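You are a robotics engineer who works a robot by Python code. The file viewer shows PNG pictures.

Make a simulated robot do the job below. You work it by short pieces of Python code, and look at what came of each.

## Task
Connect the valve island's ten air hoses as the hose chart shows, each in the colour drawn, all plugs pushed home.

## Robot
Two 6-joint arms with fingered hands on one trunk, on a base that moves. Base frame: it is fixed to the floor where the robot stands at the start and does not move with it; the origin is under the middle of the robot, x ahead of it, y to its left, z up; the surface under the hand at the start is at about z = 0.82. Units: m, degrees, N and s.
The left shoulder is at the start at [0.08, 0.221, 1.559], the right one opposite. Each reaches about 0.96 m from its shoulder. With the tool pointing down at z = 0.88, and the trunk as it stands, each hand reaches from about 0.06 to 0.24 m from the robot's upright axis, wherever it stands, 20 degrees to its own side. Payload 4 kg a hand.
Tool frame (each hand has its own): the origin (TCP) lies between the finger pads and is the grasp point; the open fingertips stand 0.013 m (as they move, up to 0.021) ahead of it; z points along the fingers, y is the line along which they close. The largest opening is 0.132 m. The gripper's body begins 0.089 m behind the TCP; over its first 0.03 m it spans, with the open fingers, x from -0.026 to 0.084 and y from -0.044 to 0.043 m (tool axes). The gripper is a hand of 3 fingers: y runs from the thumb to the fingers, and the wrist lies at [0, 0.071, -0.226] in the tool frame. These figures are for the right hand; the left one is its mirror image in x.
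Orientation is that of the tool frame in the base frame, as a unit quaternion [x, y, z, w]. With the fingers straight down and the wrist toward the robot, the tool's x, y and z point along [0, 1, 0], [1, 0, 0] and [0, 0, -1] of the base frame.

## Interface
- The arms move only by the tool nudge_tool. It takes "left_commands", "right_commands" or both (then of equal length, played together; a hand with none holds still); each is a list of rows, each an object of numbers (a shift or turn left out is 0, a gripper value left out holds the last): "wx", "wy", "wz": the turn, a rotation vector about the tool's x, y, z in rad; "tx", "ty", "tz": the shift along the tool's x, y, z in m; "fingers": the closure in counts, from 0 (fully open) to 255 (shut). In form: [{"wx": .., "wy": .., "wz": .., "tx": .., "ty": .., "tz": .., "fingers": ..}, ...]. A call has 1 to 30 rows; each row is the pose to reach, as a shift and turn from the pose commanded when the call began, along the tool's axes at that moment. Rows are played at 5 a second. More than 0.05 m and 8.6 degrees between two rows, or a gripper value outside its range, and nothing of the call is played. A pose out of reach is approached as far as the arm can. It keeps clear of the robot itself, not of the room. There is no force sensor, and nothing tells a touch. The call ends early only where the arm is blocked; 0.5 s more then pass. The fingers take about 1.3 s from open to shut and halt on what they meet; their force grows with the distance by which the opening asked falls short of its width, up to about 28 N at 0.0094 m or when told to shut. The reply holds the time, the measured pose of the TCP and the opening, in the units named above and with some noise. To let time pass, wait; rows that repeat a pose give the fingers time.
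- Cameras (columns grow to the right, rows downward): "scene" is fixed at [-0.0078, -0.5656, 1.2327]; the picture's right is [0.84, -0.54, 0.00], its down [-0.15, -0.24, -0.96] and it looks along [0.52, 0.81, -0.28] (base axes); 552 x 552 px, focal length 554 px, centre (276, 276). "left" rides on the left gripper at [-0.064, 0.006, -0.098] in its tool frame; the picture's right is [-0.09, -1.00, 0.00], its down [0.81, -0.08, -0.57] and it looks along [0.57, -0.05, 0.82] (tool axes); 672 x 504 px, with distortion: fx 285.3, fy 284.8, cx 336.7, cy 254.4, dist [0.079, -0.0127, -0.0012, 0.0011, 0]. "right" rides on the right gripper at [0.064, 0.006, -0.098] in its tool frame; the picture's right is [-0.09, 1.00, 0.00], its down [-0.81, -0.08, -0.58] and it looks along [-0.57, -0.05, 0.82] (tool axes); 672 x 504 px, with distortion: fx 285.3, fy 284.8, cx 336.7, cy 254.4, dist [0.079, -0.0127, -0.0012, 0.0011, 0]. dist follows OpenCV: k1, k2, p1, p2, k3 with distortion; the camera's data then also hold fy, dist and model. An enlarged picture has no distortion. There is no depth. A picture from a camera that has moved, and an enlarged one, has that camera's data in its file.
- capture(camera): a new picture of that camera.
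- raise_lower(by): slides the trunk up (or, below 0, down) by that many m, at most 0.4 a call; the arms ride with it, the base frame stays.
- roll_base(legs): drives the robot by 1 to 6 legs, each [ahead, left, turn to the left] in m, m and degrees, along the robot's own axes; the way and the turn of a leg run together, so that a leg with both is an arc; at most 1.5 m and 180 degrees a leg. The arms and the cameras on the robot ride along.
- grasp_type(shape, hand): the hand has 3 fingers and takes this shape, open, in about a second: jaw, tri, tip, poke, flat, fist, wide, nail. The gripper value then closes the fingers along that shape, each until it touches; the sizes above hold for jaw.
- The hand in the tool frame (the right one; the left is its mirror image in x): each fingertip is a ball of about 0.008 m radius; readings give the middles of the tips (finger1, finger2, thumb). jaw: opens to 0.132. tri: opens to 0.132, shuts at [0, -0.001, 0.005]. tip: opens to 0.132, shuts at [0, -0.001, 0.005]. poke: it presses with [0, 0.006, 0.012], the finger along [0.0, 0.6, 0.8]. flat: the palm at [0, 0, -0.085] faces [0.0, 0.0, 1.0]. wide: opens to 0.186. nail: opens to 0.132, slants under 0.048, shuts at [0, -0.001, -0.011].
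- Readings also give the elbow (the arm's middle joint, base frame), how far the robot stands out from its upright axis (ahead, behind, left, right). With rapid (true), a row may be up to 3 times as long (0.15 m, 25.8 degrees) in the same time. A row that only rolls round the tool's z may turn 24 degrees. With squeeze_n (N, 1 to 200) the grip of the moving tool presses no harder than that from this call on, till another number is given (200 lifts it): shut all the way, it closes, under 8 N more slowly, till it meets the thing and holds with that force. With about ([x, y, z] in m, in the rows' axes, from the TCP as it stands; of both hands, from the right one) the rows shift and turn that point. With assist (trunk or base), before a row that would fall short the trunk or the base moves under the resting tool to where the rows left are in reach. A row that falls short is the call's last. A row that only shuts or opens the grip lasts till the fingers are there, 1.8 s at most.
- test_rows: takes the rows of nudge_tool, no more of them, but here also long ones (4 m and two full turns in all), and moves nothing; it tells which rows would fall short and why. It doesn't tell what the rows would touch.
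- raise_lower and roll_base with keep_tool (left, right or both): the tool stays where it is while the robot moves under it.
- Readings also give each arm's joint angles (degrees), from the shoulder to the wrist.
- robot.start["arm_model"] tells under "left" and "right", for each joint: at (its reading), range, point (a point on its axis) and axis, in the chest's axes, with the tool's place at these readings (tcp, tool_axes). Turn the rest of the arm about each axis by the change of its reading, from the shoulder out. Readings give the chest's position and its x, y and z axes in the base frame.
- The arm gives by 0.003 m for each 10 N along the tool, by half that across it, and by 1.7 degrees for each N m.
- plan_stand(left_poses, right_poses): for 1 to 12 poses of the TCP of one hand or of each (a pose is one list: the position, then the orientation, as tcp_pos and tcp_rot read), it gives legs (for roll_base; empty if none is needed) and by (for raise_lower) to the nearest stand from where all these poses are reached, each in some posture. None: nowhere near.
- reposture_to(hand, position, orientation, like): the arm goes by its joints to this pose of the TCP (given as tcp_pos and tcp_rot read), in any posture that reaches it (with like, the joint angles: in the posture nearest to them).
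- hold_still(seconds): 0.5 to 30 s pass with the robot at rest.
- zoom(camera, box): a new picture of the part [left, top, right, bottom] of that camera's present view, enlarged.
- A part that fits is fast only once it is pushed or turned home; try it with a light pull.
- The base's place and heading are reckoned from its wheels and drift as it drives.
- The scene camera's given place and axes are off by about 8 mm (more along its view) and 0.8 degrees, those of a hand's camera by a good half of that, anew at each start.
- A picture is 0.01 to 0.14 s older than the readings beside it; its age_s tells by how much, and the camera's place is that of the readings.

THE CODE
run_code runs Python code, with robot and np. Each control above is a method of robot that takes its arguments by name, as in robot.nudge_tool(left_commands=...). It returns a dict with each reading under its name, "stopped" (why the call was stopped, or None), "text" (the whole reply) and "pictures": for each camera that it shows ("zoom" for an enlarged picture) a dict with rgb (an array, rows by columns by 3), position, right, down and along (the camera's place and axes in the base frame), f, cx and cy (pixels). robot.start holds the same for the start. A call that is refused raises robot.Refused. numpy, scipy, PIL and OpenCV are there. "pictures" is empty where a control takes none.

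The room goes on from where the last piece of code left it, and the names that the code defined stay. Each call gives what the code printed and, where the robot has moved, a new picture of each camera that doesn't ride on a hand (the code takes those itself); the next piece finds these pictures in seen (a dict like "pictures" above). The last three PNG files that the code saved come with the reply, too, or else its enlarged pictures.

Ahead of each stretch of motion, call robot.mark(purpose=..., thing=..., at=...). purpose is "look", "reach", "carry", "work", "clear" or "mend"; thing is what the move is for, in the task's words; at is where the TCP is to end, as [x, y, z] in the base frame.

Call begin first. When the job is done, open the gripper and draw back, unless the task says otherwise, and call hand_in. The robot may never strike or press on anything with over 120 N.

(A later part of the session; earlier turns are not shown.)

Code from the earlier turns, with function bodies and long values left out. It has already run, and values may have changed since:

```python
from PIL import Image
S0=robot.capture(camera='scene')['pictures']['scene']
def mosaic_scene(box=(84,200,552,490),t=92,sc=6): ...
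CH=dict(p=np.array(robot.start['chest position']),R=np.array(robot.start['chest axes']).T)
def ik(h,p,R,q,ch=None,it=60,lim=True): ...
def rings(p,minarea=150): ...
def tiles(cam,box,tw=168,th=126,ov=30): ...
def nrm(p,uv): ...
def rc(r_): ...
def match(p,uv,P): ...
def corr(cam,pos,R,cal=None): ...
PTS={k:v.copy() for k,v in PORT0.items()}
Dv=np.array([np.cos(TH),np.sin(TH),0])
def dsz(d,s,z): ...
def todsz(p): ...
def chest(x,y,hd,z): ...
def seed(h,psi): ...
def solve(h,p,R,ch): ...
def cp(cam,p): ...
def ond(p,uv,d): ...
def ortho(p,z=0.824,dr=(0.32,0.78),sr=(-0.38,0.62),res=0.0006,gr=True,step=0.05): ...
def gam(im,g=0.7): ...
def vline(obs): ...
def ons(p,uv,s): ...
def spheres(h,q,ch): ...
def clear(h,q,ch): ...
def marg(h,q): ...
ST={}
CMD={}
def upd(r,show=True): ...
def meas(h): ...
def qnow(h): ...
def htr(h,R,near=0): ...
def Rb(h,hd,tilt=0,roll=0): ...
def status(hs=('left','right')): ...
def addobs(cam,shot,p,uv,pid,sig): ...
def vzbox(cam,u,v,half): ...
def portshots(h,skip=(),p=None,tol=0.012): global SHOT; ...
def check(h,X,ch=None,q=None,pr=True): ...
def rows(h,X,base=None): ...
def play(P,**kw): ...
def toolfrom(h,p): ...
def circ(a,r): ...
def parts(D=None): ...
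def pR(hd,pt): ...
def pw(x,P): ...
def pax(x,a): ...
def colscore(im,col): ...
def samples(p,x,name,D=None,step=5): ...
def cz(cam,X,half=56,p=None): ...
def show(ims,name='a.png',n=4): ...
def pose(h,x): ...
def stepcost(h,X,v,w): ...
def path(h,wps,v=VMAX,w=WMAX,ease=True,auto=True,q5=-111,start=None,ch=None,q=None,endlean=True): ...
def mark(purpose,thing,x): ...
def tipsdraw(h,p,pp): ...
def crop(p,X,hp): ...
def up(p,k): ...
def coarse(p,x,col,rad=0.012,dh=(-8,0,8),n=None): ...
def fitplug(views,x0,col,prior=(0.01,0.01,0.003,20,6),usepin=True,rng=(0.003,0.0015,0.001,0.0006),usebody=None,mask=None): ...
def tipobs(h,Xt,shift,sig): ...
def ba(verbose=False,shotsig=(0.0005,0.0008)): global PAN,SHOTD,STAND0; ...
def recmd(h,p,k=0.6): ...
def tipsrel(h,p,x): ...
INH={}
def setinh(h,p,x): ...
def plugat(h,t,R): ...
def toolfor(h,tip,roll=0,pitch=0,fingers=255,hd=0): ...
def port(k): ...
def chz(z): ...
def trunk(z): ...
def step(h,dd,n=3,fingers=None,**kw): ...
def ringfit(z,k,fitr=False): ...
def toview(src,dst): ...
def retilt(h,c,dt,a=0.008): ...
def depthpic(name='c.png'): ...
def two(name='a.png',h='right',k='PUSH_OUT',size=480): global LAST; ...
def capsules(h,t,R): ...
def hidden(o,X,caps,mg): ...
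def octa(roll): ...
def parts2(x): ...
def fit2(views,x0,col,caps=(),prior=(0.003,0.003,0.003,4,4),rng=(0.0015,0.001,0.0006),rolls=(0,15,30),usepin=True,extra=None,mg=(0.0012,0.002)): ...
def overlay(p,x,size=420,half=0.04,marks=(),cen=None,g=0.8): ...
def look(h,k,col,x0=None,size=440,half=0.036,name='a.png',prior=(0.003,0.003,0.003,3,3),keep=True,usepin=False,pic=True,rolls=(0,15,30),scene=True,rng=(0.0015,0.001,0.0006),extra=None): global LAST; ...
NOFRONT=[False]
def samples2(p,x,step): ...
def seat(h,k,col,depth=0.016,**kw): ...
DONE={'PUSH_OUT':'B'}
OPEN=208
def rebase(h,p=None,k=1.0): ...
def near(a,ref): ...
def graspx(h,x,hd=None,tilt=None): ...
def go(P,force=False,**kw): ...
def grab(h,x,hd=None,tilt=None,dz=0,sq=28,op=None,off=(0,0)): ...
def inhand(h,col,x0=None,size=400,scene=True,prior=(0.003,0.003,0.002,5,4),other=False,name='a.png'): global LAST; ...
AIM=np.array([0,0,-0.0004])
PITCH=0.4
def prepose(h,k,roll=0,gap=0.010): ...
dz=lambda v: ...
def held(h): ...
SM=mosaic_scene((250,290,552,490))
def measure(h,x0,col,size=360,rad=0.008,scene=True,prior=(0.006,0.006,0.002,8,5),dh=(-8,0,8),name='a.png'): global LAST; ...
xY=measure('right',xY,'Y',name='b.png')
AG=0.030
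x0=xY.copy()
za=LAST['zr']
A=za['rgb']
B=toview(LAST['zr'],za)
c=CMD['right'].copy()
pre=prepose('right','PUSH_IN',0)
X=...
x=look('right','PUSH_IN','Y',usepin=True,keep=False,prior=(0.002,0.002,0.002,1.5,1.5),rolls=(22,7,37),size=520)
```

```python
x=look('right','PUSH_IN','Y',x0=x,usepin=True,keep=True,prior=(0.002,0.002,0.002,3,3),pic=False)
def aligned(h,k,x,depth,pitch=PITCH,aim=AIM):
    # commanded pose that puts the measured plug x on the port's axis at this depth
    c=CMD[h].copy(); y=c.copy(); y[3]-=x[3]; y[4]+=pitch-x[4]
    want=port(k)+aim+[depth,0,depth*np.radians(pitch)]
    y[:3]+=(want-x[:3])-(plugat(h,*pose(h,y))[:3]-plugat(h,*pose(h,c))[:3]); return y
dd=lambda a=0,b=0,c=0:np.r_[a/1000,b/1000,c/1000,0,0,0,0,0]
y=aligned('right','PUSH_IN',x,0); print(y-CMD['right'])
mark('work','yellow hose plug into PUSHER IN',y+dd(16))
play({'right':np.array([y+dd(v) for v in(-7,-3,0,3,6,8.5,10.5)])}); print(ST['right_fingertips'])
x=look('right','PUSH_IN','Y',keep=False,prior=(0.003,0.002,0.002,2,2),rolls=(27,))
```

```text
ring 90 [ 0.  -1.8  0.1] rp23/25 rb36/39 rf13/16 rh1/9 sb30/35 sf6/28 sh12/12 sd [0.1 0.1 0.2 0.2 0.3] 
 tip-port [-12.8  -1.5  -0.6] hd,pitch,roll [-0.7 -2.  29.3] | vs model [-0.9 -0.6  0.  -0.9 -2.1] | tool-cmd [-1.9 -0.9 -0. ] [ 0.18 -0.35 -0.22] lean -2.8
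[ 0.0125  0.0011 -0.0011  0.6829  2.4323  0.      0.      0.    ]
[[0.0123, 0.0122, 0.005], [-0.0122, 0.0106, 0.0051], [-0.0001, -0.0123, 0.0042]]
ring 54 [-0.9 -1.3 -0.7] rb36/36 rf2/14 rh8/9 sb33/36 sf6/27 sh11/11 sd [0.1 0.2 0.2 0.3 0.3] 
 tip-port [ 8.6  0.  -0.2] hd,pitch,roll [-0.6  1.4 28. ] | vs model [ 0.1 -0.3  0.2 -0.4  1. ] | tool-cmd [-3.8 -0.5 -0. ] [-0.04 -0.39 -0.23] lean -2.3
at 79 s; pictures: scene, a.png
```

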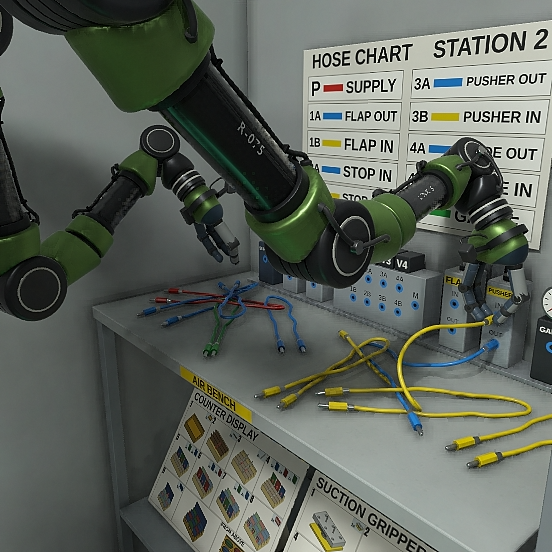

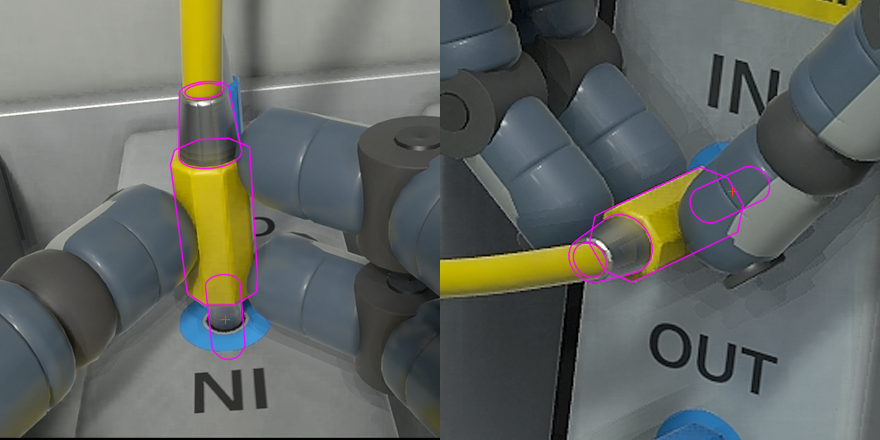

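```python
AP=0.0395; LOOSE=221
def regrip_pose(h,k,x,tilt=3.5):
    # tool pose with the fingertips at the plug's mid height, AP behind its tip
    c=CMD[h].copy(); t,R=LAST['t'],LAST['R']; y=c.copy(); y[3]+=x[3]-htr(h,R)[0]+(1.5 if h=='right' else -1.5); y[4]=tilt
    cen=lambda y:todsz(pose(h,y)[0]+pose(h,y)[1]@[0,0.0,0.0052])
    y[:3]+=pax(x,AP)-todsz(t+R@[0,0.0,0.0052])-(cen(y)-cen(c)); return y
y=regrip_pose('right','PUSH_IN',x); y[0]-=0.002; c=CMD['right'].copy(); print(y-c)
r1=c+dd(-2); r1[6]=LOOSE; r2=y.copy(); r2[6]=LOOSE; r3=y.copy()
play({'right':np.array([c+dd(-2),r1,0.5*(r1+r2),r2,r2,r3])},squeeze_n=28); print(ST['right_fingertips'])
x=look('right','PUSH_IN','Y',x0=x[:5],keep=True,prior=(0.003,0.002,0.002,2,2),rolls=(27,)); print(tipsrel('right',LAST['p'],x).round(1))
```

```text
[-0.0123 -0.0001 -0.0013  0.6813  1.2084  0.      0.      0.    ]
[[0.0119, 0.0085, 0.0053], [-0.0122, 0.0106, 0.0051], [-0.0001, -0.0114, 0.0013]]
ring 63 [-0.5  0.8 -0.6] rb44/44 rf12/12 sh0/11 sd [0.8 0.2 0.6 0.4 0.8] 
 tip-port [11.1 -0.2 -1.5] hd,pitch,roll [-2.1 -1.1 20. ] | vs model [12.7 -1.4 -0.4 -2.4 -2.6] | tool-cmd [-1.8  0.1 -0.1] [-0.22 -0.41 -0.13] lean -2.7
[[ 53.7   6.8  -0.9]
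 [ 29.8  10.1   1.1]
 [ 41.  -12.4   4. ]]
at 82 s; pictures: scene, a.png
```

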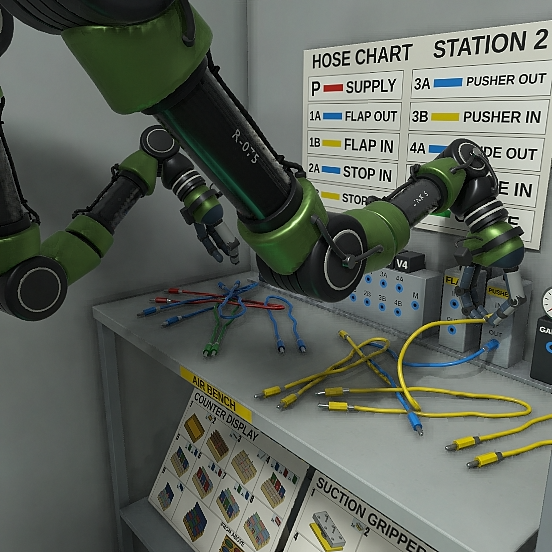

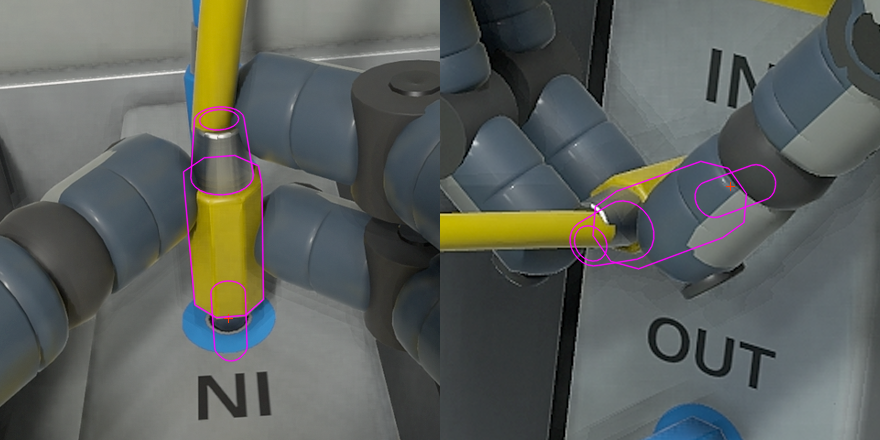

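```python
def seat(h,k,col,depth=0.016,pitches=(0.3,),keep=False,size=440,half=0.036,name='a.png',pic=True,scene=True):
    p=robot.capture(camera=h)['pictures'][h]; t,R=toolfrom(h,p); P=port(k); cen=PTS[k]+(depth-0.028)*Dv
    zr=cz(h,cen,half=84,p=p); zs=cz('scene',cen,half=46,p=S0); sh,n=ringfit(zr,k)
    if sh is None or n<20: sh=np.zeros(3)
    zr['position']=zr['position']+sh; t=t+sh; caps=capsules(h,t,R); best=None
    ex=lambda y:(pax(y,y[0]-P[0]-0.002)[1:]-P[1:]-[0,-0.0001])/0.0003
    NOFRONT[0]=(col=='B' and depth>0.0125)
    try:
        for pt in pitches:
            x,info=fit2([zr,zs] if scene else [zr],np.r_[P+[depth,0,depth*np.radians(pt)],0,pt],col,caps,prior=(0.004,0.003,0.003,2,1.5),extra=ex,usepin=False,rolls=(22.5,0),rng=(0.002,0.001,0.0006))
            sc=sum(int(w.split('/')[0][2:]) for w in info.split(' sd')[0].split())
            if best is None or sc>best[0]: best=(sc,x,info)
    finally: NOFRONT[0]=False
    _,x,info=best
    if keep: INH[h]=(R.T@(dsz(*x[:3])-t),R.T@pR(x[3],x[4])[:,0])
    print('ring',n,(todsz(sh)*1000).round(1),info,'\n DEPTH %.1f'%((x[0]-P[0])*1000),((x[1:3]-P[1:])*1000).round(1),'hd,pitch',x[3:5].round(1),'| tool-cmd',(todsz(t-pose(h,CMD[h])[0])*1000).round(1),(htr(h,R)-CMD[h][3:6]).round(2),'lean',round(CH['R'][2,0]*1000,1))
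    ims=[overlay(zr,x,size,half,[PTS[k]],cen),overlay(zs,x,size,half,[PTS[k]],cen)]
    if pic: show(ims,name)
    global LAST; LAST=dict(p=p,zr=zr,zs=zs,x=x,cen=cen,ims=ims,t=t,R=R); return x
x=seat('right','PUSH_IN','Y',0.009,pitches=(-1.5,-3.5,-5.5),keep=True,size=560); print(tipsrel('right',LAST['p'],x).round(1))
```

```text
ring 63 [-0.5  0.8 -0.5] rb45/46 rf13/14 rh7/9 sb19/21 sf9/10 sh6/12 sd [0.1 0.2 0.2 0.3 0.3] 
 DEPTH 8.9 [ 0.1 -0.4] hd,pitch [-1.5 -3.8] | tool-cmd [-1.8  0.2 -0.1] [-0.22 -0.41 -0.13] lean -2.7
[[ 51.2   7.2  -4.4]
 [ 27.4  10.2  -1.3]
 [ 39.  -12.2   1.1]]
at 82 s; pictures: a.png
```

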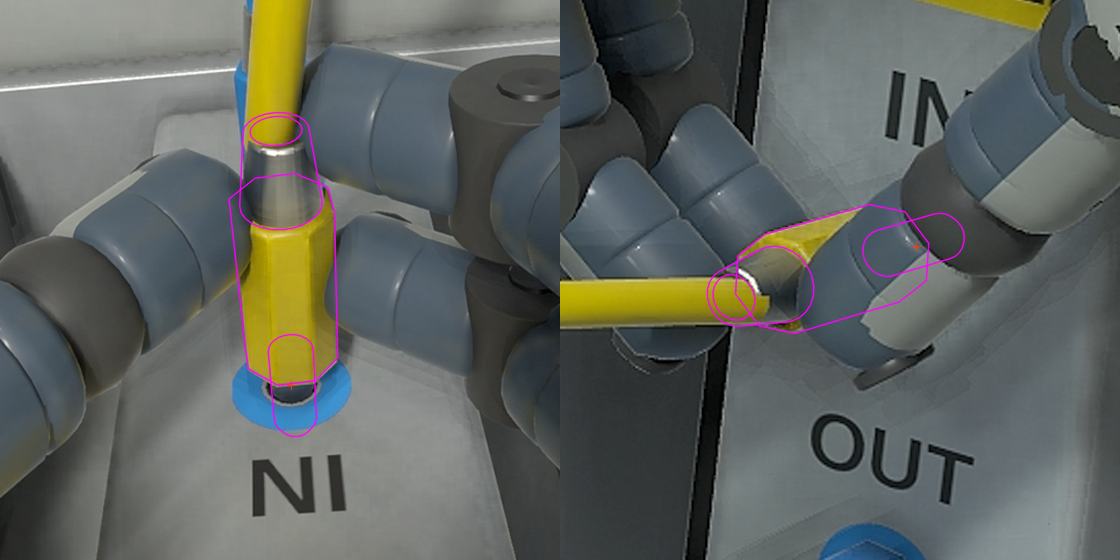

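```python
y=aligned('right','PUSH_IN',x,0.009,aim=np.array([0,0,-0.0003])); c=CMD['right'].copy(); print(y-c)
play({'right':np.array([0.5*(c+y),y]+[y+dd(v) for v in(2.5,5,7.5,10,11.5)])}); print(ST['right_fingertips'])
x=seat('right','PUSH_IN','Y',0.014,pitches=(0.3,-1.5),size=520)
```

```text
[-0.0001 -0.0011 -0.0028  1.517   4.2373  0.      0.      0.    ]
[[0.0118, 0.0103, 0.005], [-0.0122, 0.0106, 0.0051], [-0.0001, -0.0114, 0.0013]]
ring 62 [-1.1  0.3 -1.1] rb40/46 rf14/16 rh1/10 sb26/31 sf10/16 sh6/11 sd [0.1 0.2 0.2 0.3 0.3] 
 DEPTH 16.2 [ 0.1 -0.4] hd,pitch [-0.3 -0. ] | tool-cmd [-4.4  0.2 -1.1] [-0.08 -0.81  0.09] lean -1.3
at 84 s; pictures: scene, a.png
```

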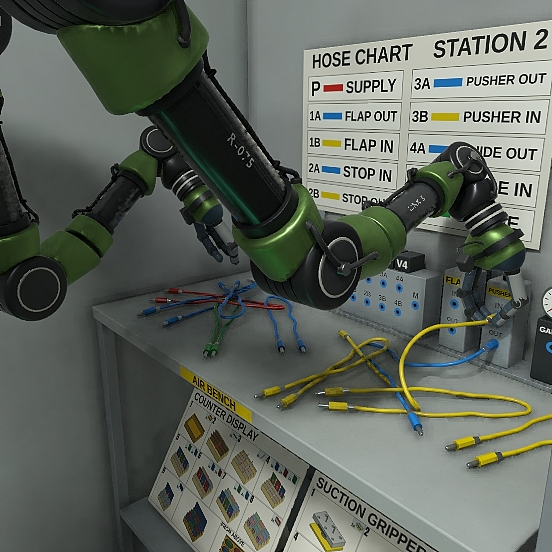

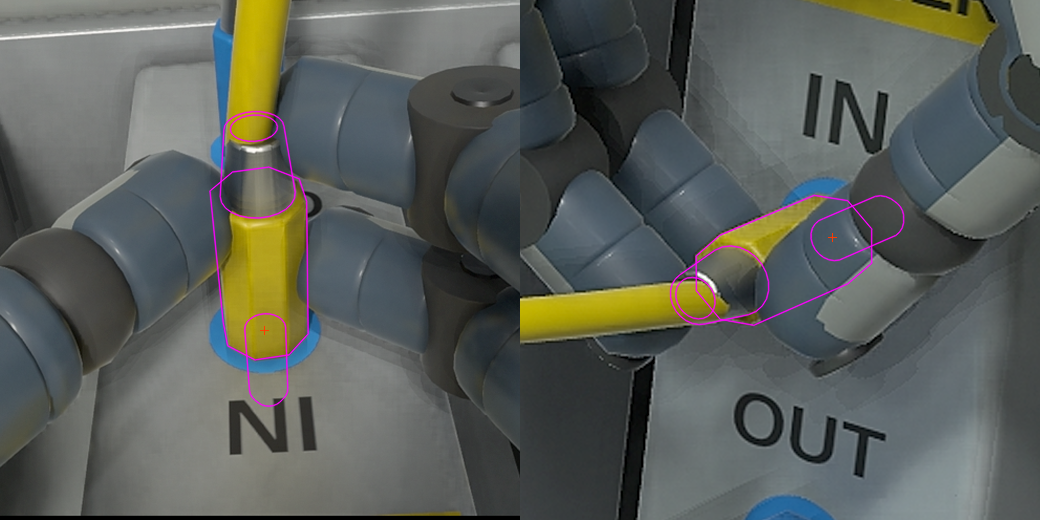

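```python
def pull(h,k,col,back=5.3):
    c=CMD[h].copy(); play({h:np.array([c+dd(-back*0.6),c+dd(-back)])})
    x=seat(h,k,col,pitches=(0.3,),pic=False); return (x[0]-port(k)[0])*1000
def letgo(h,k,col,op=LOOSE,**kw):
    r1=CMD[h]+dd(0.8); r1[6]=op; mark('clear',{'Y':'yellow','B':'blue','R':'red','G':'green'}[col]+' hose plug',r1+dd(-10,0,40)); play({h:np.array([r1])})
    x=seat(h,k,col,pitches=(1,-1.5),**kw); DONE[k]=col; return x
def top(box=(84,250,552,490),sr=(-0.36,0.6),res=0.0007,name='b.png',z=0.828):
    global SM; SM=cp('scene',mosaic_scene(box)); Image.fromarray(gam(ortho(SM,z=z,sr=sr,dr=(0.34,0.76),res=res))).save(name)
if pull('right','PUSH_IN','Y')>15.3: letgo('right','PUSH_IN','Y',size=360)
top((250,290,552,490),(-0.36,0.26))
```

```text
ring 62 [-0.1 -0.4 -0.1] rb43/45 rf14/15 rh1/10 sb27/28 sf9/10 sh5/11 sd [0.1 0.2 0.2 0.3 0.3] 
 DEPTH 16.2 [ 0.  -0.3] hd,pitch [-0.2 -0. ] | tool-cmd [-0.5  0.1 -0.3] [-0.02 -0.37  0.01] lean -3.2
ring 62 [-0.9  1.1 -0.9] rb68/73 rf21/23 rh2/10 sb43/49 sf13/29 sh12/12 sd [0.1 0.1 0.1 0.2 0.2] 
 DEPTH 16.1 [-0.  -0.3] hd,pitch [-0.5 -0.2] | tool-cmd [-1.8 -0.  -0.6] [-0.07 -0.35  0.15] lean -2.8
at 86 s; pictures: scene, a.png, b.png
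```

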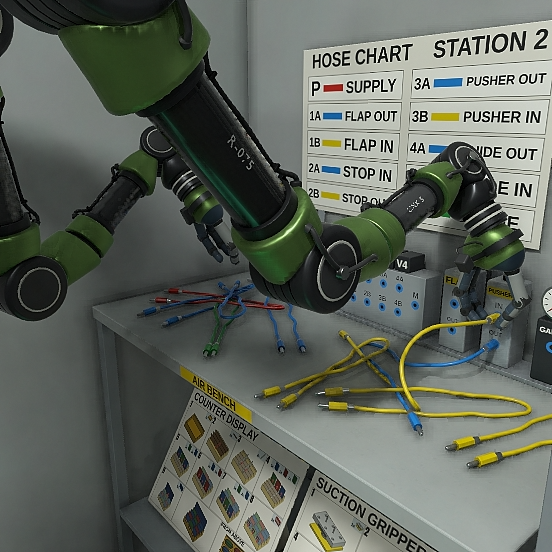

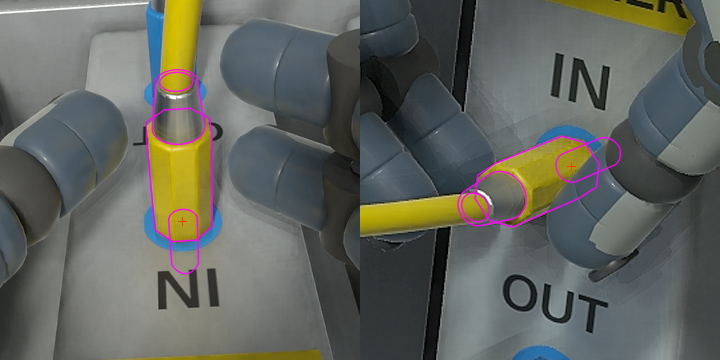

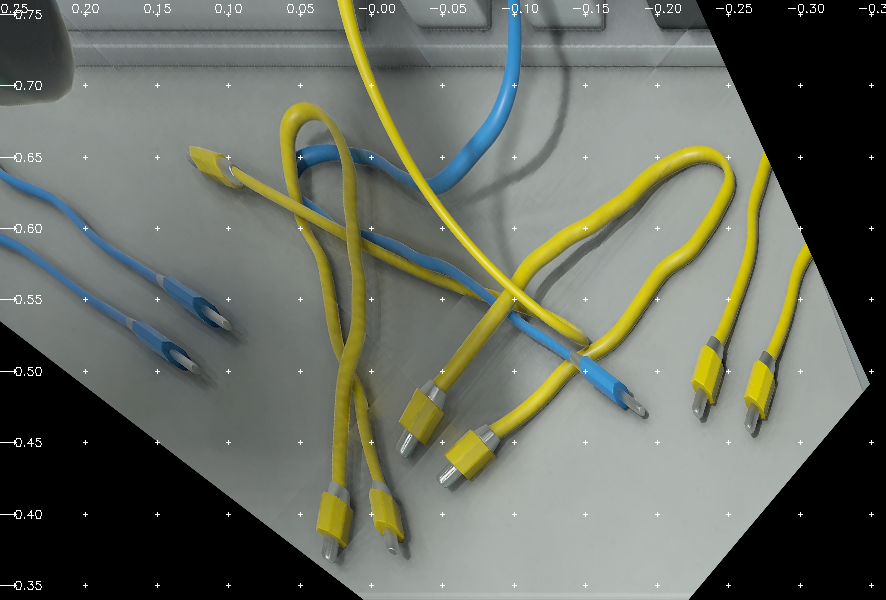

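```python
rebase('right',LAST['p']); c=CMD['right'].copy(); xY=np.array([0.657,0.134,0.8275,63,0]); G=graspx('right',xY,63,0)
mark('reach','yellow hose plug',G)
X=path('right',[c+[-0.004,0,0.028,0,2,0,0,0],[0.675,-0.07,0.958,12,8,0,OPEN],G+[0,-0.015,0.065,-8,0,0,0,0],G+[0,0,0.036,0,0,0,0,0]]); go({'right':X})
xY=measure('right',xY,'Y')
```

```text
right 11 rows; unreachable [] margin 9@2 clear 0.055@0 q end [ -28.   29.   77.  -32.  -82. -127.] max dq 6.0
rp25/29 rb40/83 rf19/19 rh1/10 sp10/13 sb56/61 sf14/29 sh12/12 sd [0.1 0.1 0.1 0.1 0.2] | rp28/28 rb48/81 rf6/18 rh10/10 sd [0.1 0.1 0.1 0.2 0.2] 
 plug [ 0.6542  0.1321  0.8251 62.2589 -7.8669 13.5959] centre z 0.829
at 89 s; pictures: scene, a.png
```

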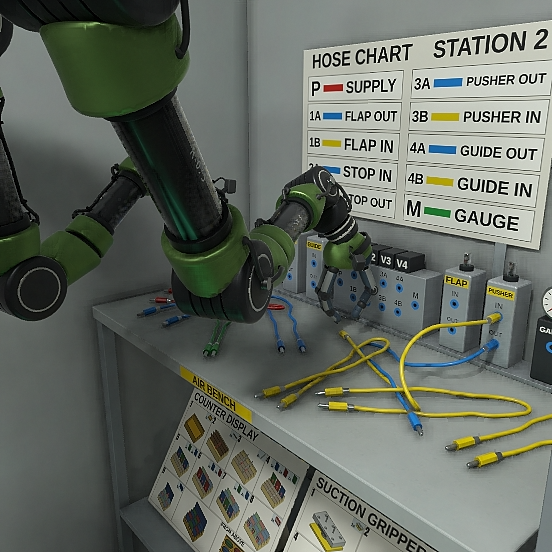

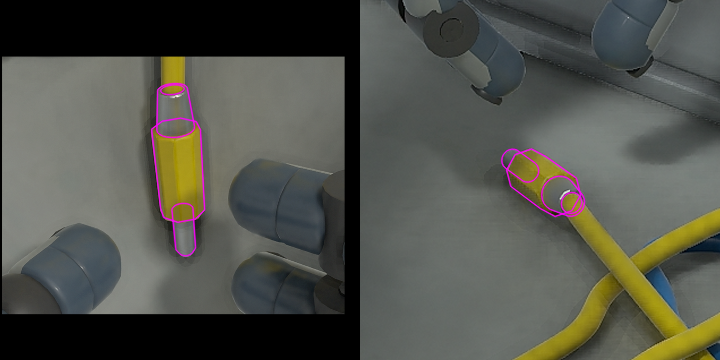

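```python
def pick(h,x,col,ag,tilt,sq,thing,at,lift=15,hd=None,op=None,off=(0,0),dzz=-0.5,**kw):
    global AG; AG=ag; grab(h,x,hd=hd,tilt=tilt,dz=dzz,sq=sq,op=op,off=off); c=CMD[h].copy(); mark('carry',thing,at)
    play({h:np.array([c+dz(1.5),c+dz(6),c+dz(lift)])}); print(ST[h+'_fingertips']); assert held(h)
    x0=np.array(x[:5]); x0[2]+=lift/1000-0.001
    if hd is not None: g=pax(x0,ag); x0[3]=hd; x0[:3]+=g-pax(x0,ag)
    return inhand(h,col,x0,**kw)
x=pick('right',xY,'Y',0.0372,-4,16,'yellow hose plug to 3B',[0.69,0.095,0.872])
```

```text
right 7 rows; unreachable [] margin 33@1 clear 0.099@0 q end [ -29.   29.   71.  -35.  -80. -125.] max dq 2.0
z 0.8358 [[0.012, 0.0105, 0.0049], [-0.0122, 0.012, 0.0041], [0.0008, -0.012, 0.0026]] 0.0089
[[0.012, 0.0105, 0.0049], [-0.0122, 0.012, 0.0041], [0.0008, -0.012, 0.0026]]
rp24/24 rb21/40 rf4/12 rh9/9 sb14/14 sf0/3 sh3/4 sd [0.1 0.1 0.2 0.2 0.3]
in hand: tip [-38.4  -0.2   6.2] dir [-1.     0.002  0.029]
tips [[50.4, 10.8, -0.1], [26.3, 12.2, 1.4], [39.3, -11.7, 2.4]] roll 5.0
at 93 s; pictures: scene, a.png
```

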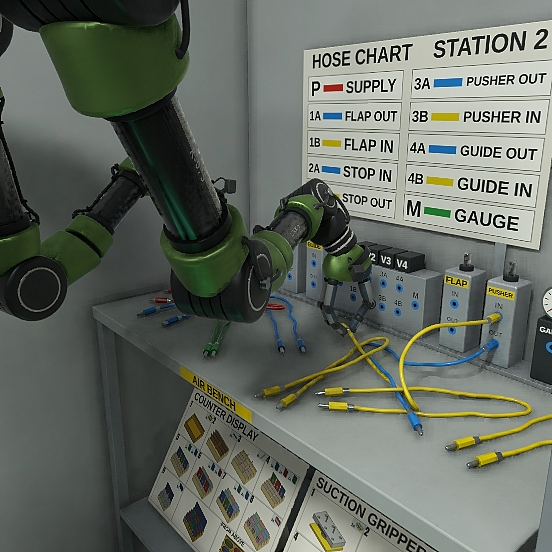

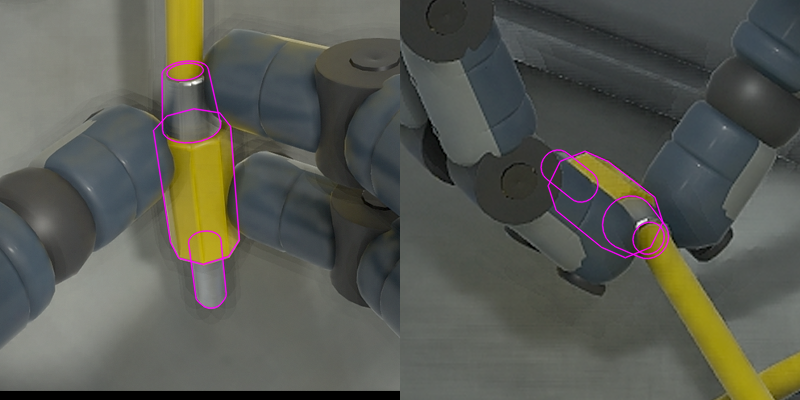

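```python
def carry(h,k,col,vias,roll=0,v=0.03,w=7,gap=0.010,**kw):
    rebase(h,LAST['p']); pre=prepose(h,k,roll,gap); pre[3]=near(pre[3],0)
    X=path(h,list(vias)+[pre],v=v,w=w); assert X[-1,7]<0.05,X[:,7]
    go({h:X}); print(ST[h+'_fingertips']); assert held(h)
    return look(h,k,col,usepin=True,keep=True,prior=(0.002,0.002,0.002,2,2),rolls=(22,7,37),**kw)
x=carry('right','3B','Y',[[0.652,0.103,0.868,45,-1,4,255],[0.672,0.098,0.873,15,2,11,255]],roll=14,v=0.015,w=6,size=520)
```

```text
right 13 rows; unreachable [] margin 11@12 clear 0.047@12 q end [ -22.   43.   54.  -26. -104.  -72.] max dq 5.0
[[0.012, 0.0105, 0.0049], [-0.0122, 0.012, 0.0041], [0.0008, -0.012, 0.0026]]
ring 90 [-0. -0. -0.] rp16/24 rb30/40 rf12/13 rh3/10 sb24/29 sf5/9 sh10/10 sd [0.1 0.1 0.2 0.2 0.3] 
 tip-port [-12.    0.   -1.9] hd,pitch,roll [ 1.9 -0.6 21.3] | vs model [-1.2  0.8  0.9  1.7 -0.8] | tool-cmd [-0.8 -0.9 -2.2] [ 0.23 -0.27 -0.15] lean -2.7
at 96 s; pictures: scene, a.png
```

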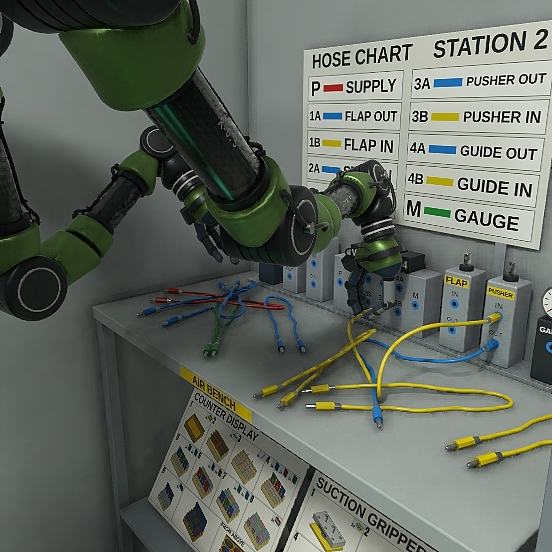

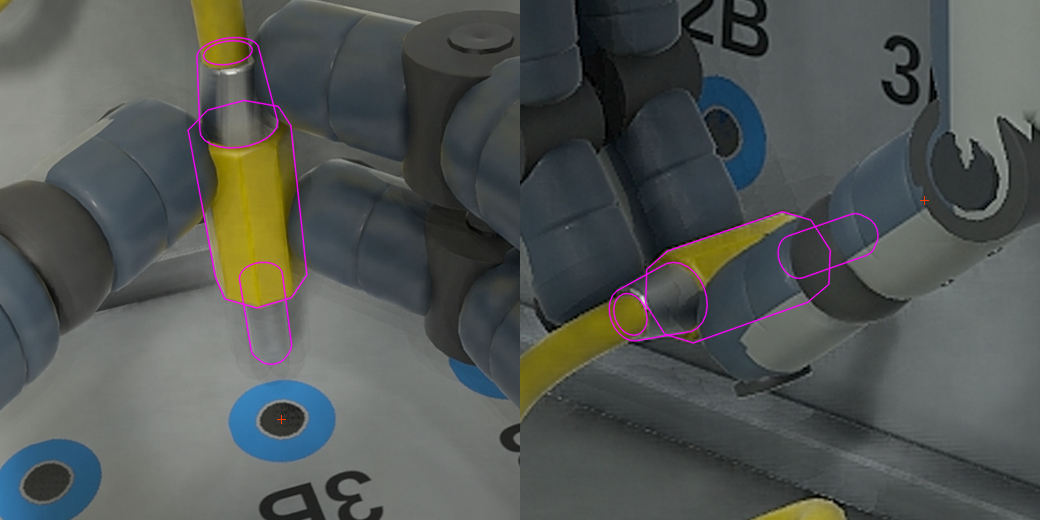

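```python
COLN={'Y':'yellow','B':'blue','R':'red','G':'green'}
def push(h,k,col,x,depths=(-7,-3,0,3,6,9,12,15,17.5,19.5,20.5),sq=22,expect=0.015,**kw):
    y=aligned(h,k,x,0,aim=np.array([0,0,-0.0003])); mark('work',COLN[col]+' hose plug into '+k.replace('PUSH','PUSHER').replace('SUP','SUPPLY').replace('_',' '),y+dd(16))
    play({h:np.array([y+dd(v) for v in depths])},squeeze_n=sq); print(ST[h+'_fingertips'])
    p=robot.capture(camera=h)['pictures'][h]; d0=plugat(h,*toolfrom(h,p))[0]-port(k)[0]
    return seat(h,k,col,min(d0,0.0162),pitches=(0.3,-1.5),**kw)
x=push('right','3B','Y',x)
```

```text
[[0.0117, 0.0087, 0.0047], [-0.0122, 0.012, 0.0041], [0.0008, -0.012, 0.0026]]
ring 50 [-0.8 -0.9 -0.8] rb31/38 rf9/10 rh1/8 sb22/27 sf5/9 sh10/10 sd [0.1 0.2 0.2 0.3 0.3] 
 DEPTH 16.0 [ 0.3 -0.2] hd,pitch [0.2 0.2] | tool-cmd [-4.6 -0.8 -2.2] [ 0.2  -0.34 -0.29] lean -1.6
at 99 s; pictures: scene, a.png
```

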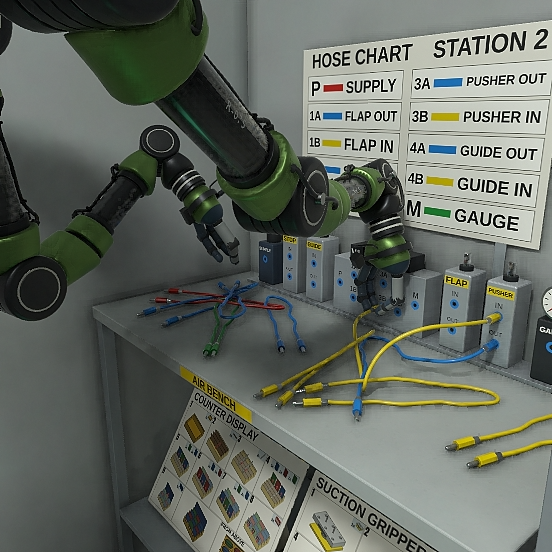

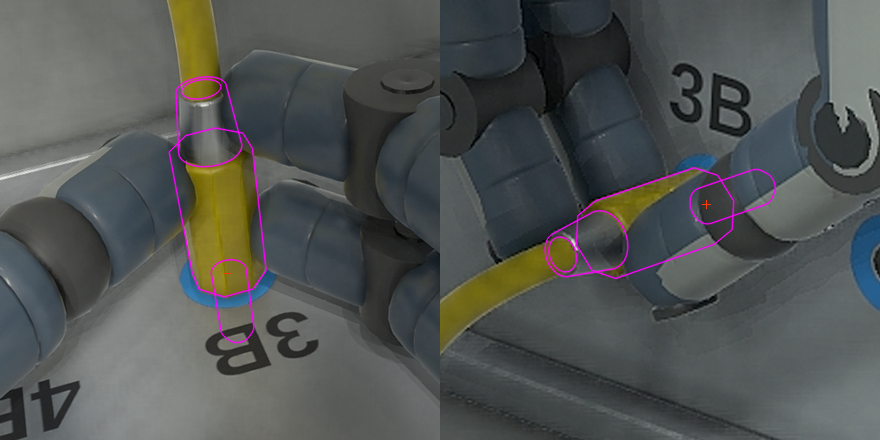

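```python
if pull('right','3B','Y',5.3)>15.3: letgo('right','3B','Y',size=300)
top((230,280,552,490),(-0.36,0.30),res=0.0006)
Image.fromarray(gam(SM['rgb'][150:1000,100:1700])).save('c.png')
```

```text
ring 51 [ 0.  -0.5 -0.1] rb33/39 rf10/11 rh1/8 sb24/28 sf3/9 sh10/10 sd [0.1 0.2 0.2 0.3 0.3] 
 DEPTH 16.1 [ 0.3 -0.3] hd,pitch [ 0.1 -0.3] | tool-cmd [ 0.6 -0.6 -2.4] [-0.01  0.06 -0.2 ] lean -3.2
ring 61 [-0.5 -0.3 -0.5] rb55/75 rf19/19 rh2/9 sb36/45 sf7/23 sh10/10 sd [0.1 0.1 0.2 0.2 0.3] 
 DEPTH 16.1 [-0.  -0.3] hd,pitch [0.2 0.2] | tool-cmd [-0.7  0.2 -2.5] [-0.07  0.01 -0.16] lean -2.9
at 101 s; pictures: scene, a.png, b.png, c.png
```

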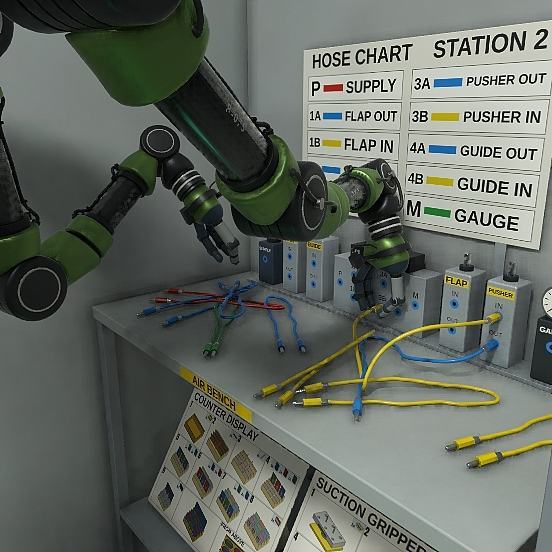

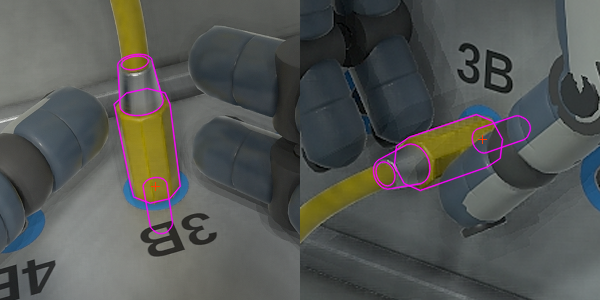

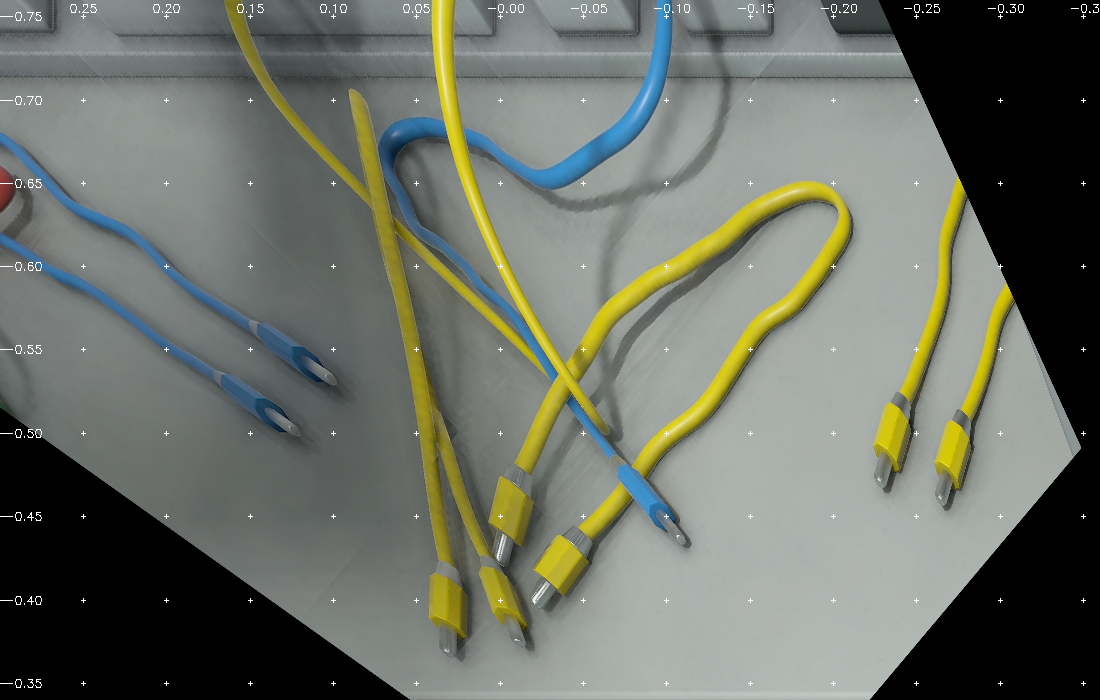

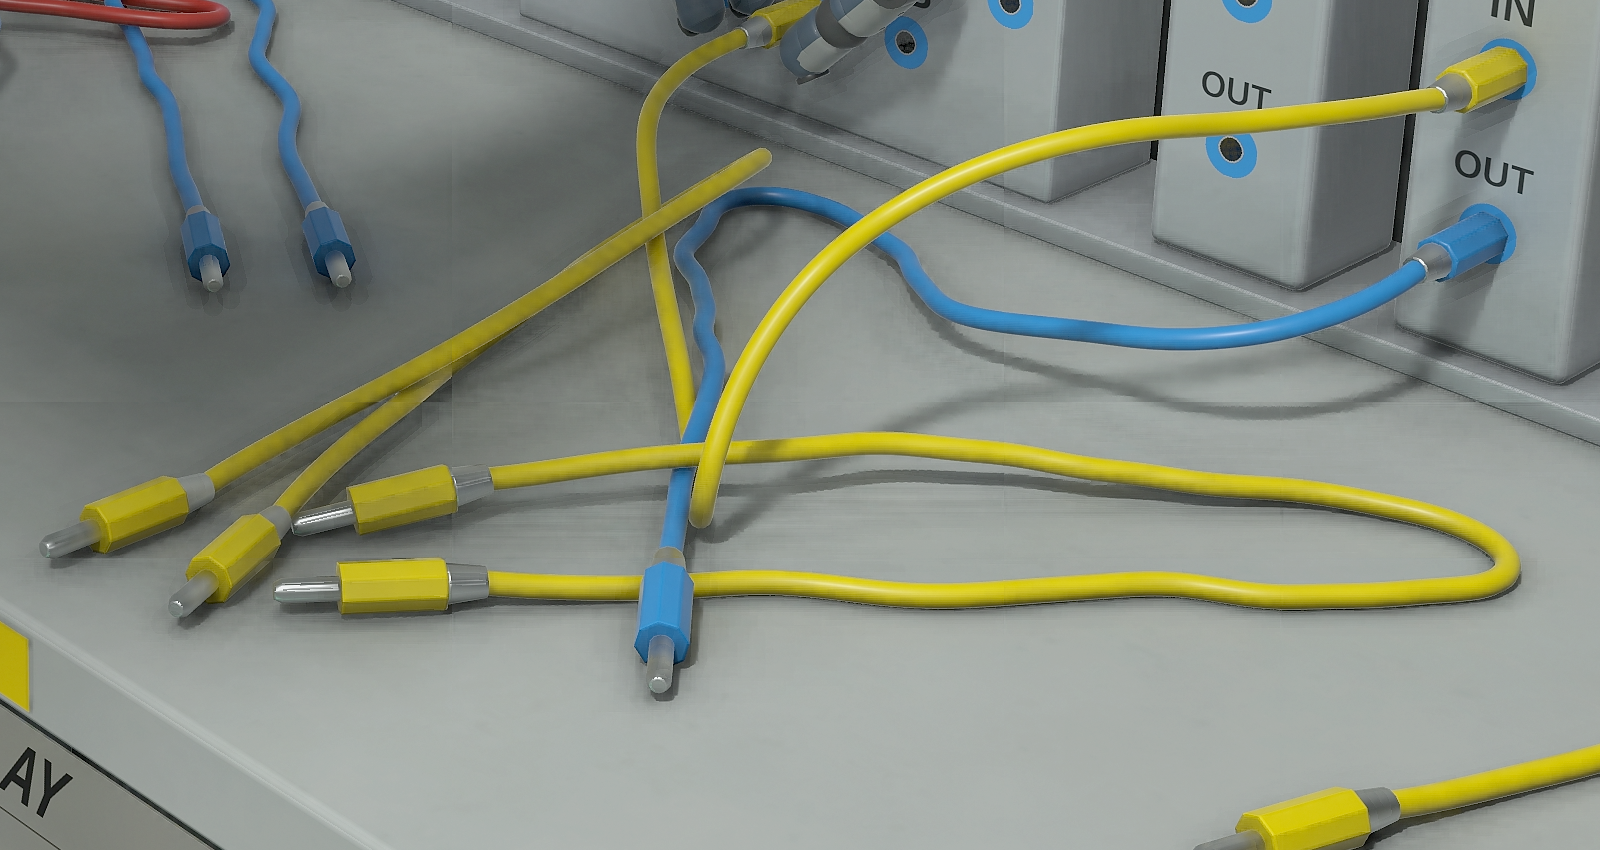

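```python
SCP=cp('scene',S0)['position']
def blocked(h,q,T,ch=None):
    S=spheres(h,q,ch or CH); C=np.array([s[0] for s in S]);r=np.array([s[1] for s in S]); out=[]
    for X in T:
        v=X-SCP; L=np.linalg.norm(v); v/=L; al=(C-SCP)@v; pd=np.sqrt(np.maximum(((C-SCP)**2).sum(1)-al**2,0)); out.append((pd-r)[al<L].min())
    return np.array(out)
T=[PTS[k]-0.035*Dv for k in['SUP','STOP_OUT','GUIDE_IN','1A','2B']]+[dsz(0.41,0.03,0.83),dsz(0.53,0.14,0.83),dsz(0.42,0.22,0.83),dsz(0.43,0.42,0.83)]
res=[]
for d in(0.42,0.5,0.58,0.66):
  for s in(-0.28,-0.2):
    for z in(0.9,0.96,1.05,1.15,1.25,1.35):
      for hd in(-180,-90,0):
        for ln in(0,30,60,85):
            y=np.array([d,s,z,hd,0,0,0,ln]); q,e=ik('right',*pose('right',y),[0,20,70,0 if hd==-90 else(40 if hd<0 else -40),-70,0 if hd==-90 else(80 if hd<0 else -80)],it=25)
            if e<1e-3 and marg('right',q)>4 and clear('right',q,CH)>0.03: b=blocked('right',q,T); res.append((np.minimum(b,0.02).sum(),y,q,b))
res.sort(key=lambda r:-r[0])
for r in res[:14]: print(round(r[0],3),r[1][[0,1,2,3,7]],r[2].round(0),r[3].round(2))
```

```text
0.18 [   0.42   -0.28    0.9  -180.     85.  ] [  66.  -19.  105.   85. -106.   -2.] [0.11 0.11 0.13 0.11 0.08 0.03 0.07 0.04 0.04]
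0.18 [   0.42   -0.2     0.9  -180.     85.  ] [ 56. -30. 112.  85. -95.  -5.] [0.12 0.1  0.1  0.08 0.05 0.02 0.05 0.04 0.05]
0.18 [   0.66   -0.2     1.35 -180.     60.  ] [  22.   49.  122.   63. -109.  102.] [0.06 0.07 0.04 0.02 0.03 0.14 0.1  0.14 0.14]
0.169 [ 0.66 -0.28  1.35  0.   60.  ] [  13.   48.  126.  -30. -107. -107.] [0.06 0.06 0.04 0.01 0.03 0.14 0.1  0.15 0.14]
0.16 [   0.5   -0.2    0.9 -180.    85. ] [ 39. -22. 107.  87. -79.  -1.] [ 0.11  0.1   0.11  0.09  0.05 -0.    0.04  0.03  0.05]
0.154 [ 0.66 -0.2   1.35  0.   60.  ] [   1.   48.  127.  -42. -109. -107.] [0.05 0.04 0.01 0.   0.03 0.14 0.09 0.15 0.14]
0.15 [   0.42   -0.28    0.96 -180.     85.  ] [  66.  -20.  116.   88. -107.    8.] [ 0.09  0.08  0.09  0.07  0.05 -0.01  0.03  0.02  0.03]
0.135 [   0.58   -0.2     0.9  -180.     85.  ] [ 30. -12.  99.  87. -70.   2.] [ 0.08  0.09  0.1   0.09  0.07 -0.02  0.02  0.02  0.01]
0.122 [   0.42   -0.28    1.35 -180.     60.  ] [  60.   47.  146.  109. -109.  123.] [ 0.02  0.03  0.01 -0.01  0.    0.07  0.05  0.08  0.09]
0.094 [  0.42  -0.28   0.9  -90.    85.  ] [ 56. -30. 124.  39. -70. -62.] [ 0.07  0.06  0.07  0.06  0.04 -0.03  0.01 -0.    0.02]
0.093 [   0.42   -0.28    0.9  -180.     60.  ] [  60.  -18.  120.   70. -108.   26.] [ 0.07  0.05  0.07  0.06  0.03 -0.03  0.   -0.    0.02]
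0.089 [   0.42   -0.2     0.96 -180.     85.  ] [ 56. -32. 123.  86. -96.   4.] [ 0.08  0.07  0.05  0.02 -0.01 -0.02  0.01  0.    0.02]
0.087 [   0.5    -0.2     0.96 -180.     85.  ] [ 39. -23. 118.  85. -80.   9.] [ 0.07  0.06  0.07  0.05  0.03 -0.03  0.   -0.    0.02]
0.065 [  0.5   -0.28   0.9  -90.    85.  ] [ 40. -21. 118.  31. -63. -46.] [ 0.07  0.05  0.07  0.05  0.02 -0.04 -0.   -0.01  0.02]
at 101 s; pictures: none, as the robot has not moved
```

```python
for y in([0.66,-0.2,0.98,0,0,0,0,15],[0.68,-0.25,1.05,0,0,0,0,25],[0.66,-0.1,0.98,90,0,0,0,0],[0.68,-0.2,1.1,45,0,0,0,20],[0.68,-0.2,1.15,90,0,0,0,15],[0.66,-0.2,1.2,90,0,0,0,15],[0.66,-0.2,1.28,90,0,0,0,25],[0.55,-0.23,0.95,-195,0,0,0,15]):
    y=np.array(y); q,e=ik('right',*pose('right',y),[0,20,70,-40 if y[3]>-100 else 40,-70,-100 if y[3]>-100 else 80]); print(y[[0,1,2,3,7]],round(e,3),q.round(0),round(clear('right',q,CH),3),blocked('right',q,T).round(2))
x0=np.array([0.368,0.031,0.8278,182,0]); zs=cz('scene',dsz(*pax(x0,0.027)),half=46,p=S0)
xY,info=fit2([zs],coarse(zs,x0,'Y',rad=0.006),'Y',prior=(0.006,0.006,0.0003,8,1),rng=(0.002,0.001,0.0007),rolls=(22.5,)); print(xY,info); show([overlay(zs,xY,400,0.05)])
```

```text
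[ 0.66 -0.2   0.98  0.   15.  ] 0.0 [   1.   27.   98.  -41. -105. -104.] 0.121 [-0.05 -0.05 -0.04 -0.02 -0.01  0.01 -0.03  0.02  0.05]
[ 0.68 -0.25  1.05  0.   25.  ] 0.0 [   7.   30.  104.  -38. -101. -106.] 0.096 [-0.03 -0.04 -0.05 -0.05 -0.04  0.03 -0.02  0.04  0.07]
[ 0.66 -0.1   0.98 90.    0.  ] 0.032 [  -3.   26.  101.   -2.  -87. -172.] 0.079 [-0.06 -0.05 -0.03 -0.02  0.    0.01 -0.03  0.01  0.04]
[ 0.68 -0.2   1.1  45.   20.  ] 0.0 [   3.   31.  112.  -24.  -91. -145.] 0.104 [-0.03 -0.04 -0.05 -0.04 -0.03  0.03 -0.02  0.04  0.07]
[ 0.68 -0.2   1.15 90.   15.  ] 0.07 [  10.   38.  112.    8.  -95. -172.] 0.088 [ 0.01  0.   -0.03 -0.06 -0.03  0.07  0.03  0.09  0.1 ]
[ 0.66 -0.2   1.2  90.   15.  ] 0.065 [  10.   43.  115.    8. -103. -172.] 0.108 [ 0.03  0.03 -0.   -0.03 -0.01  0.1   0.06  0.12  0.12]
[ 0.66 -0.2   1.28 90.   25.  ] 0.056 [  11.   48.  120.   10. -103. -172.] 0.111 [0.06 0.06 0.03 0.01 0.03 0.14 0.1  0.15 0.14]
[   0.55   -0.23    0.95 -195.     15.  ] 0.0 [  25.   13.  114.   50. -111.  100.] 0.032 [-0.01 -0.01  0.01 -0.02 -0.04 -0.05 -0.03 -0.04 -0.01]
[  0.368    0.0328   0.8272 177.5821  -1.0335  30.5758] sp48/51 sb83/86 sd [0.4 0.5 0.4 0.5 0.3]
at 101 s; pictures: a.png
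```

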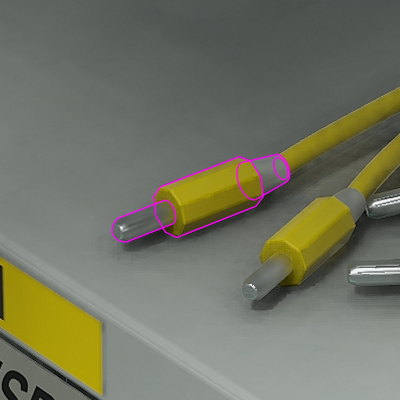

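```python
def armgap(Qa,Qb):
    n=max(len(Qa),len(Qb)); m=9
    for i in range(n):
        A=spheres('left',Qa[min(i,len(Qa)-1)],CH)[3:];B=spheres('right',Qb[min(i,len(Qb)-1)],CH)[3:]
        m=min(m,min(np.linalg.norm(a[0]-b[0])-a[1]-b[1] for a in A for b in B))
    return m
def go(P,force=False,**kw):
    QQ={h:qnow(h)[None] for h in CMD}
    for h,X in P.items():
        b,QQ[h]=check(h,X); assert force or not b
    g=armgap(QQ['left'],QQ['right'])
    if g<0.08: print('arm gap',round(g,3))
    assert force or g>0.015
    return play(P,**kw)
def delay(h,X,n): return np.vstack([np.tile(CMD[h],(n,1)),X])
def away(h,up=0.028):
    c=CMD[h].copy(); y=c.copy(); y[:3]-=todsz(pose(h,c)[1][:,2])*up; y[0]-=0.004; y[4]+=2; return y
rebase('right',LAST['p']); rebase('left')
RPARK=[0.66,-0.2,1.31,15,0,0,OPEN,55]
XR=path('right',[away('right'),[0.675,0.02,0.97,5,5,8,LOOSE,12],RPARK]); print(blocked('right',check('right',XR)[1][-1],T).round(2))
AG=0.030; G=graspx('left',xY,xY[3],0); G[6]=213
XL=path('left',[G+[0.02,0.09,0.08,0,0,0,0,10],G+[0,0,0.036,0,0,0,0,0]])
mark('reach','yellow hose plug',G); go({'right':XR,'left':delay('left',XL,3)})
xY=measure('left',xY,'Y')
```

```text
right 14 rows; unreachable [] margin 5@2 clear 0.034@0 q end [   1.   41.  129.  -38. -100. -118.] max dq 15.0
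[ 0.02  0.   -0.03 -0.04 -0.    0.1   0.05  0.11  0.12]
right 14 rows; unreachable [] margin 5@2 clear 0.034@0 q end [   1.   41.  129.  -38. -100. -118.] max dq 15.0
left 13 rows; unreachable [] margin 7@0 clear 0.135@12 q end [-35.   2. 115.  33. -92. 131.] max dq 7.0
arm gap 0.061
lp21/31 lb59/81 lf2/16 lh9/9 sp33/50 sb60/85 sd [0.1 0.1 0.1 0.2 0.2] | lp23/32 lb59/81 lf3/17 lh9/9 sd [0.1 0.1 0.1 0.2 0.2] 
 plug [  0.3686   0.0318   0.8282 178.7654   0.5151  18.6377] centre z 0.828
at 105 s; pictures: scene, a.png
```

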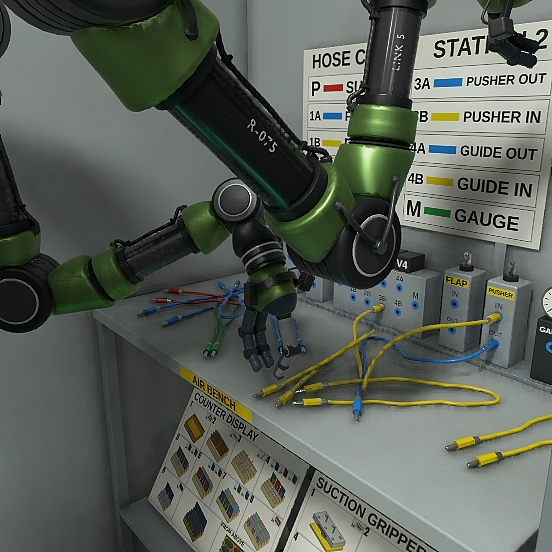

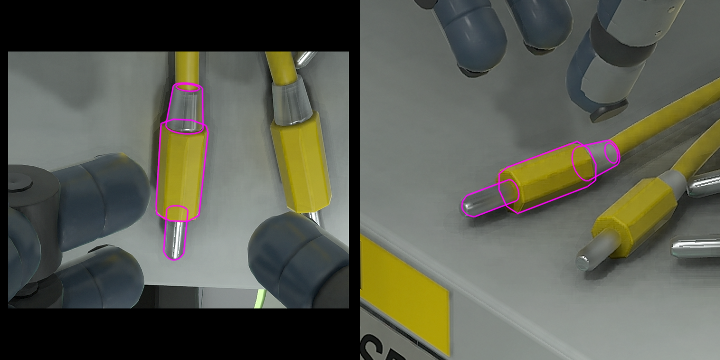

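```python
x=pick('left',xY,'Y',0.030,0,13,'yellow hose plug to STOP OUT',[0.69,0.367,0.873],op=213,off=(0,0.7),dzz=-0.7)
```

```text
left 6 rows; unreachable [] margin 24@0 clear 0.100@3 q end [-35.   0. 110.  33. -87. 129.] max dq 2.0
arm gap 0.074
z 0.8359 [[-0.0121, 0.0131, 0.0056], [0.0131, 0.0131, 0.0051], [0.0005, -0.0104, 0.0031]] 0.009
[[-0.0121, 0.0131, 0.0056], [0.0131, 0.0131, 0.0051], [0.0005, -0.0104, 0.0031]]
lp27/28 lb24/35 lf9/14 lh9/9 sp12/49 sb28/31 sd [0.1 0.1 0.1 0.2 0.3]
in hand: tip [32.3 -1.4  7.4] dir [ 0.997 -0.058 -0.05 ]
tips [[45.0, -11.9, 4.0], [19.9, -13.4, 3.3], [31.0, 10.8, 5.8]] roll 14.0
at 108 s; pictures: scene, a.png
```

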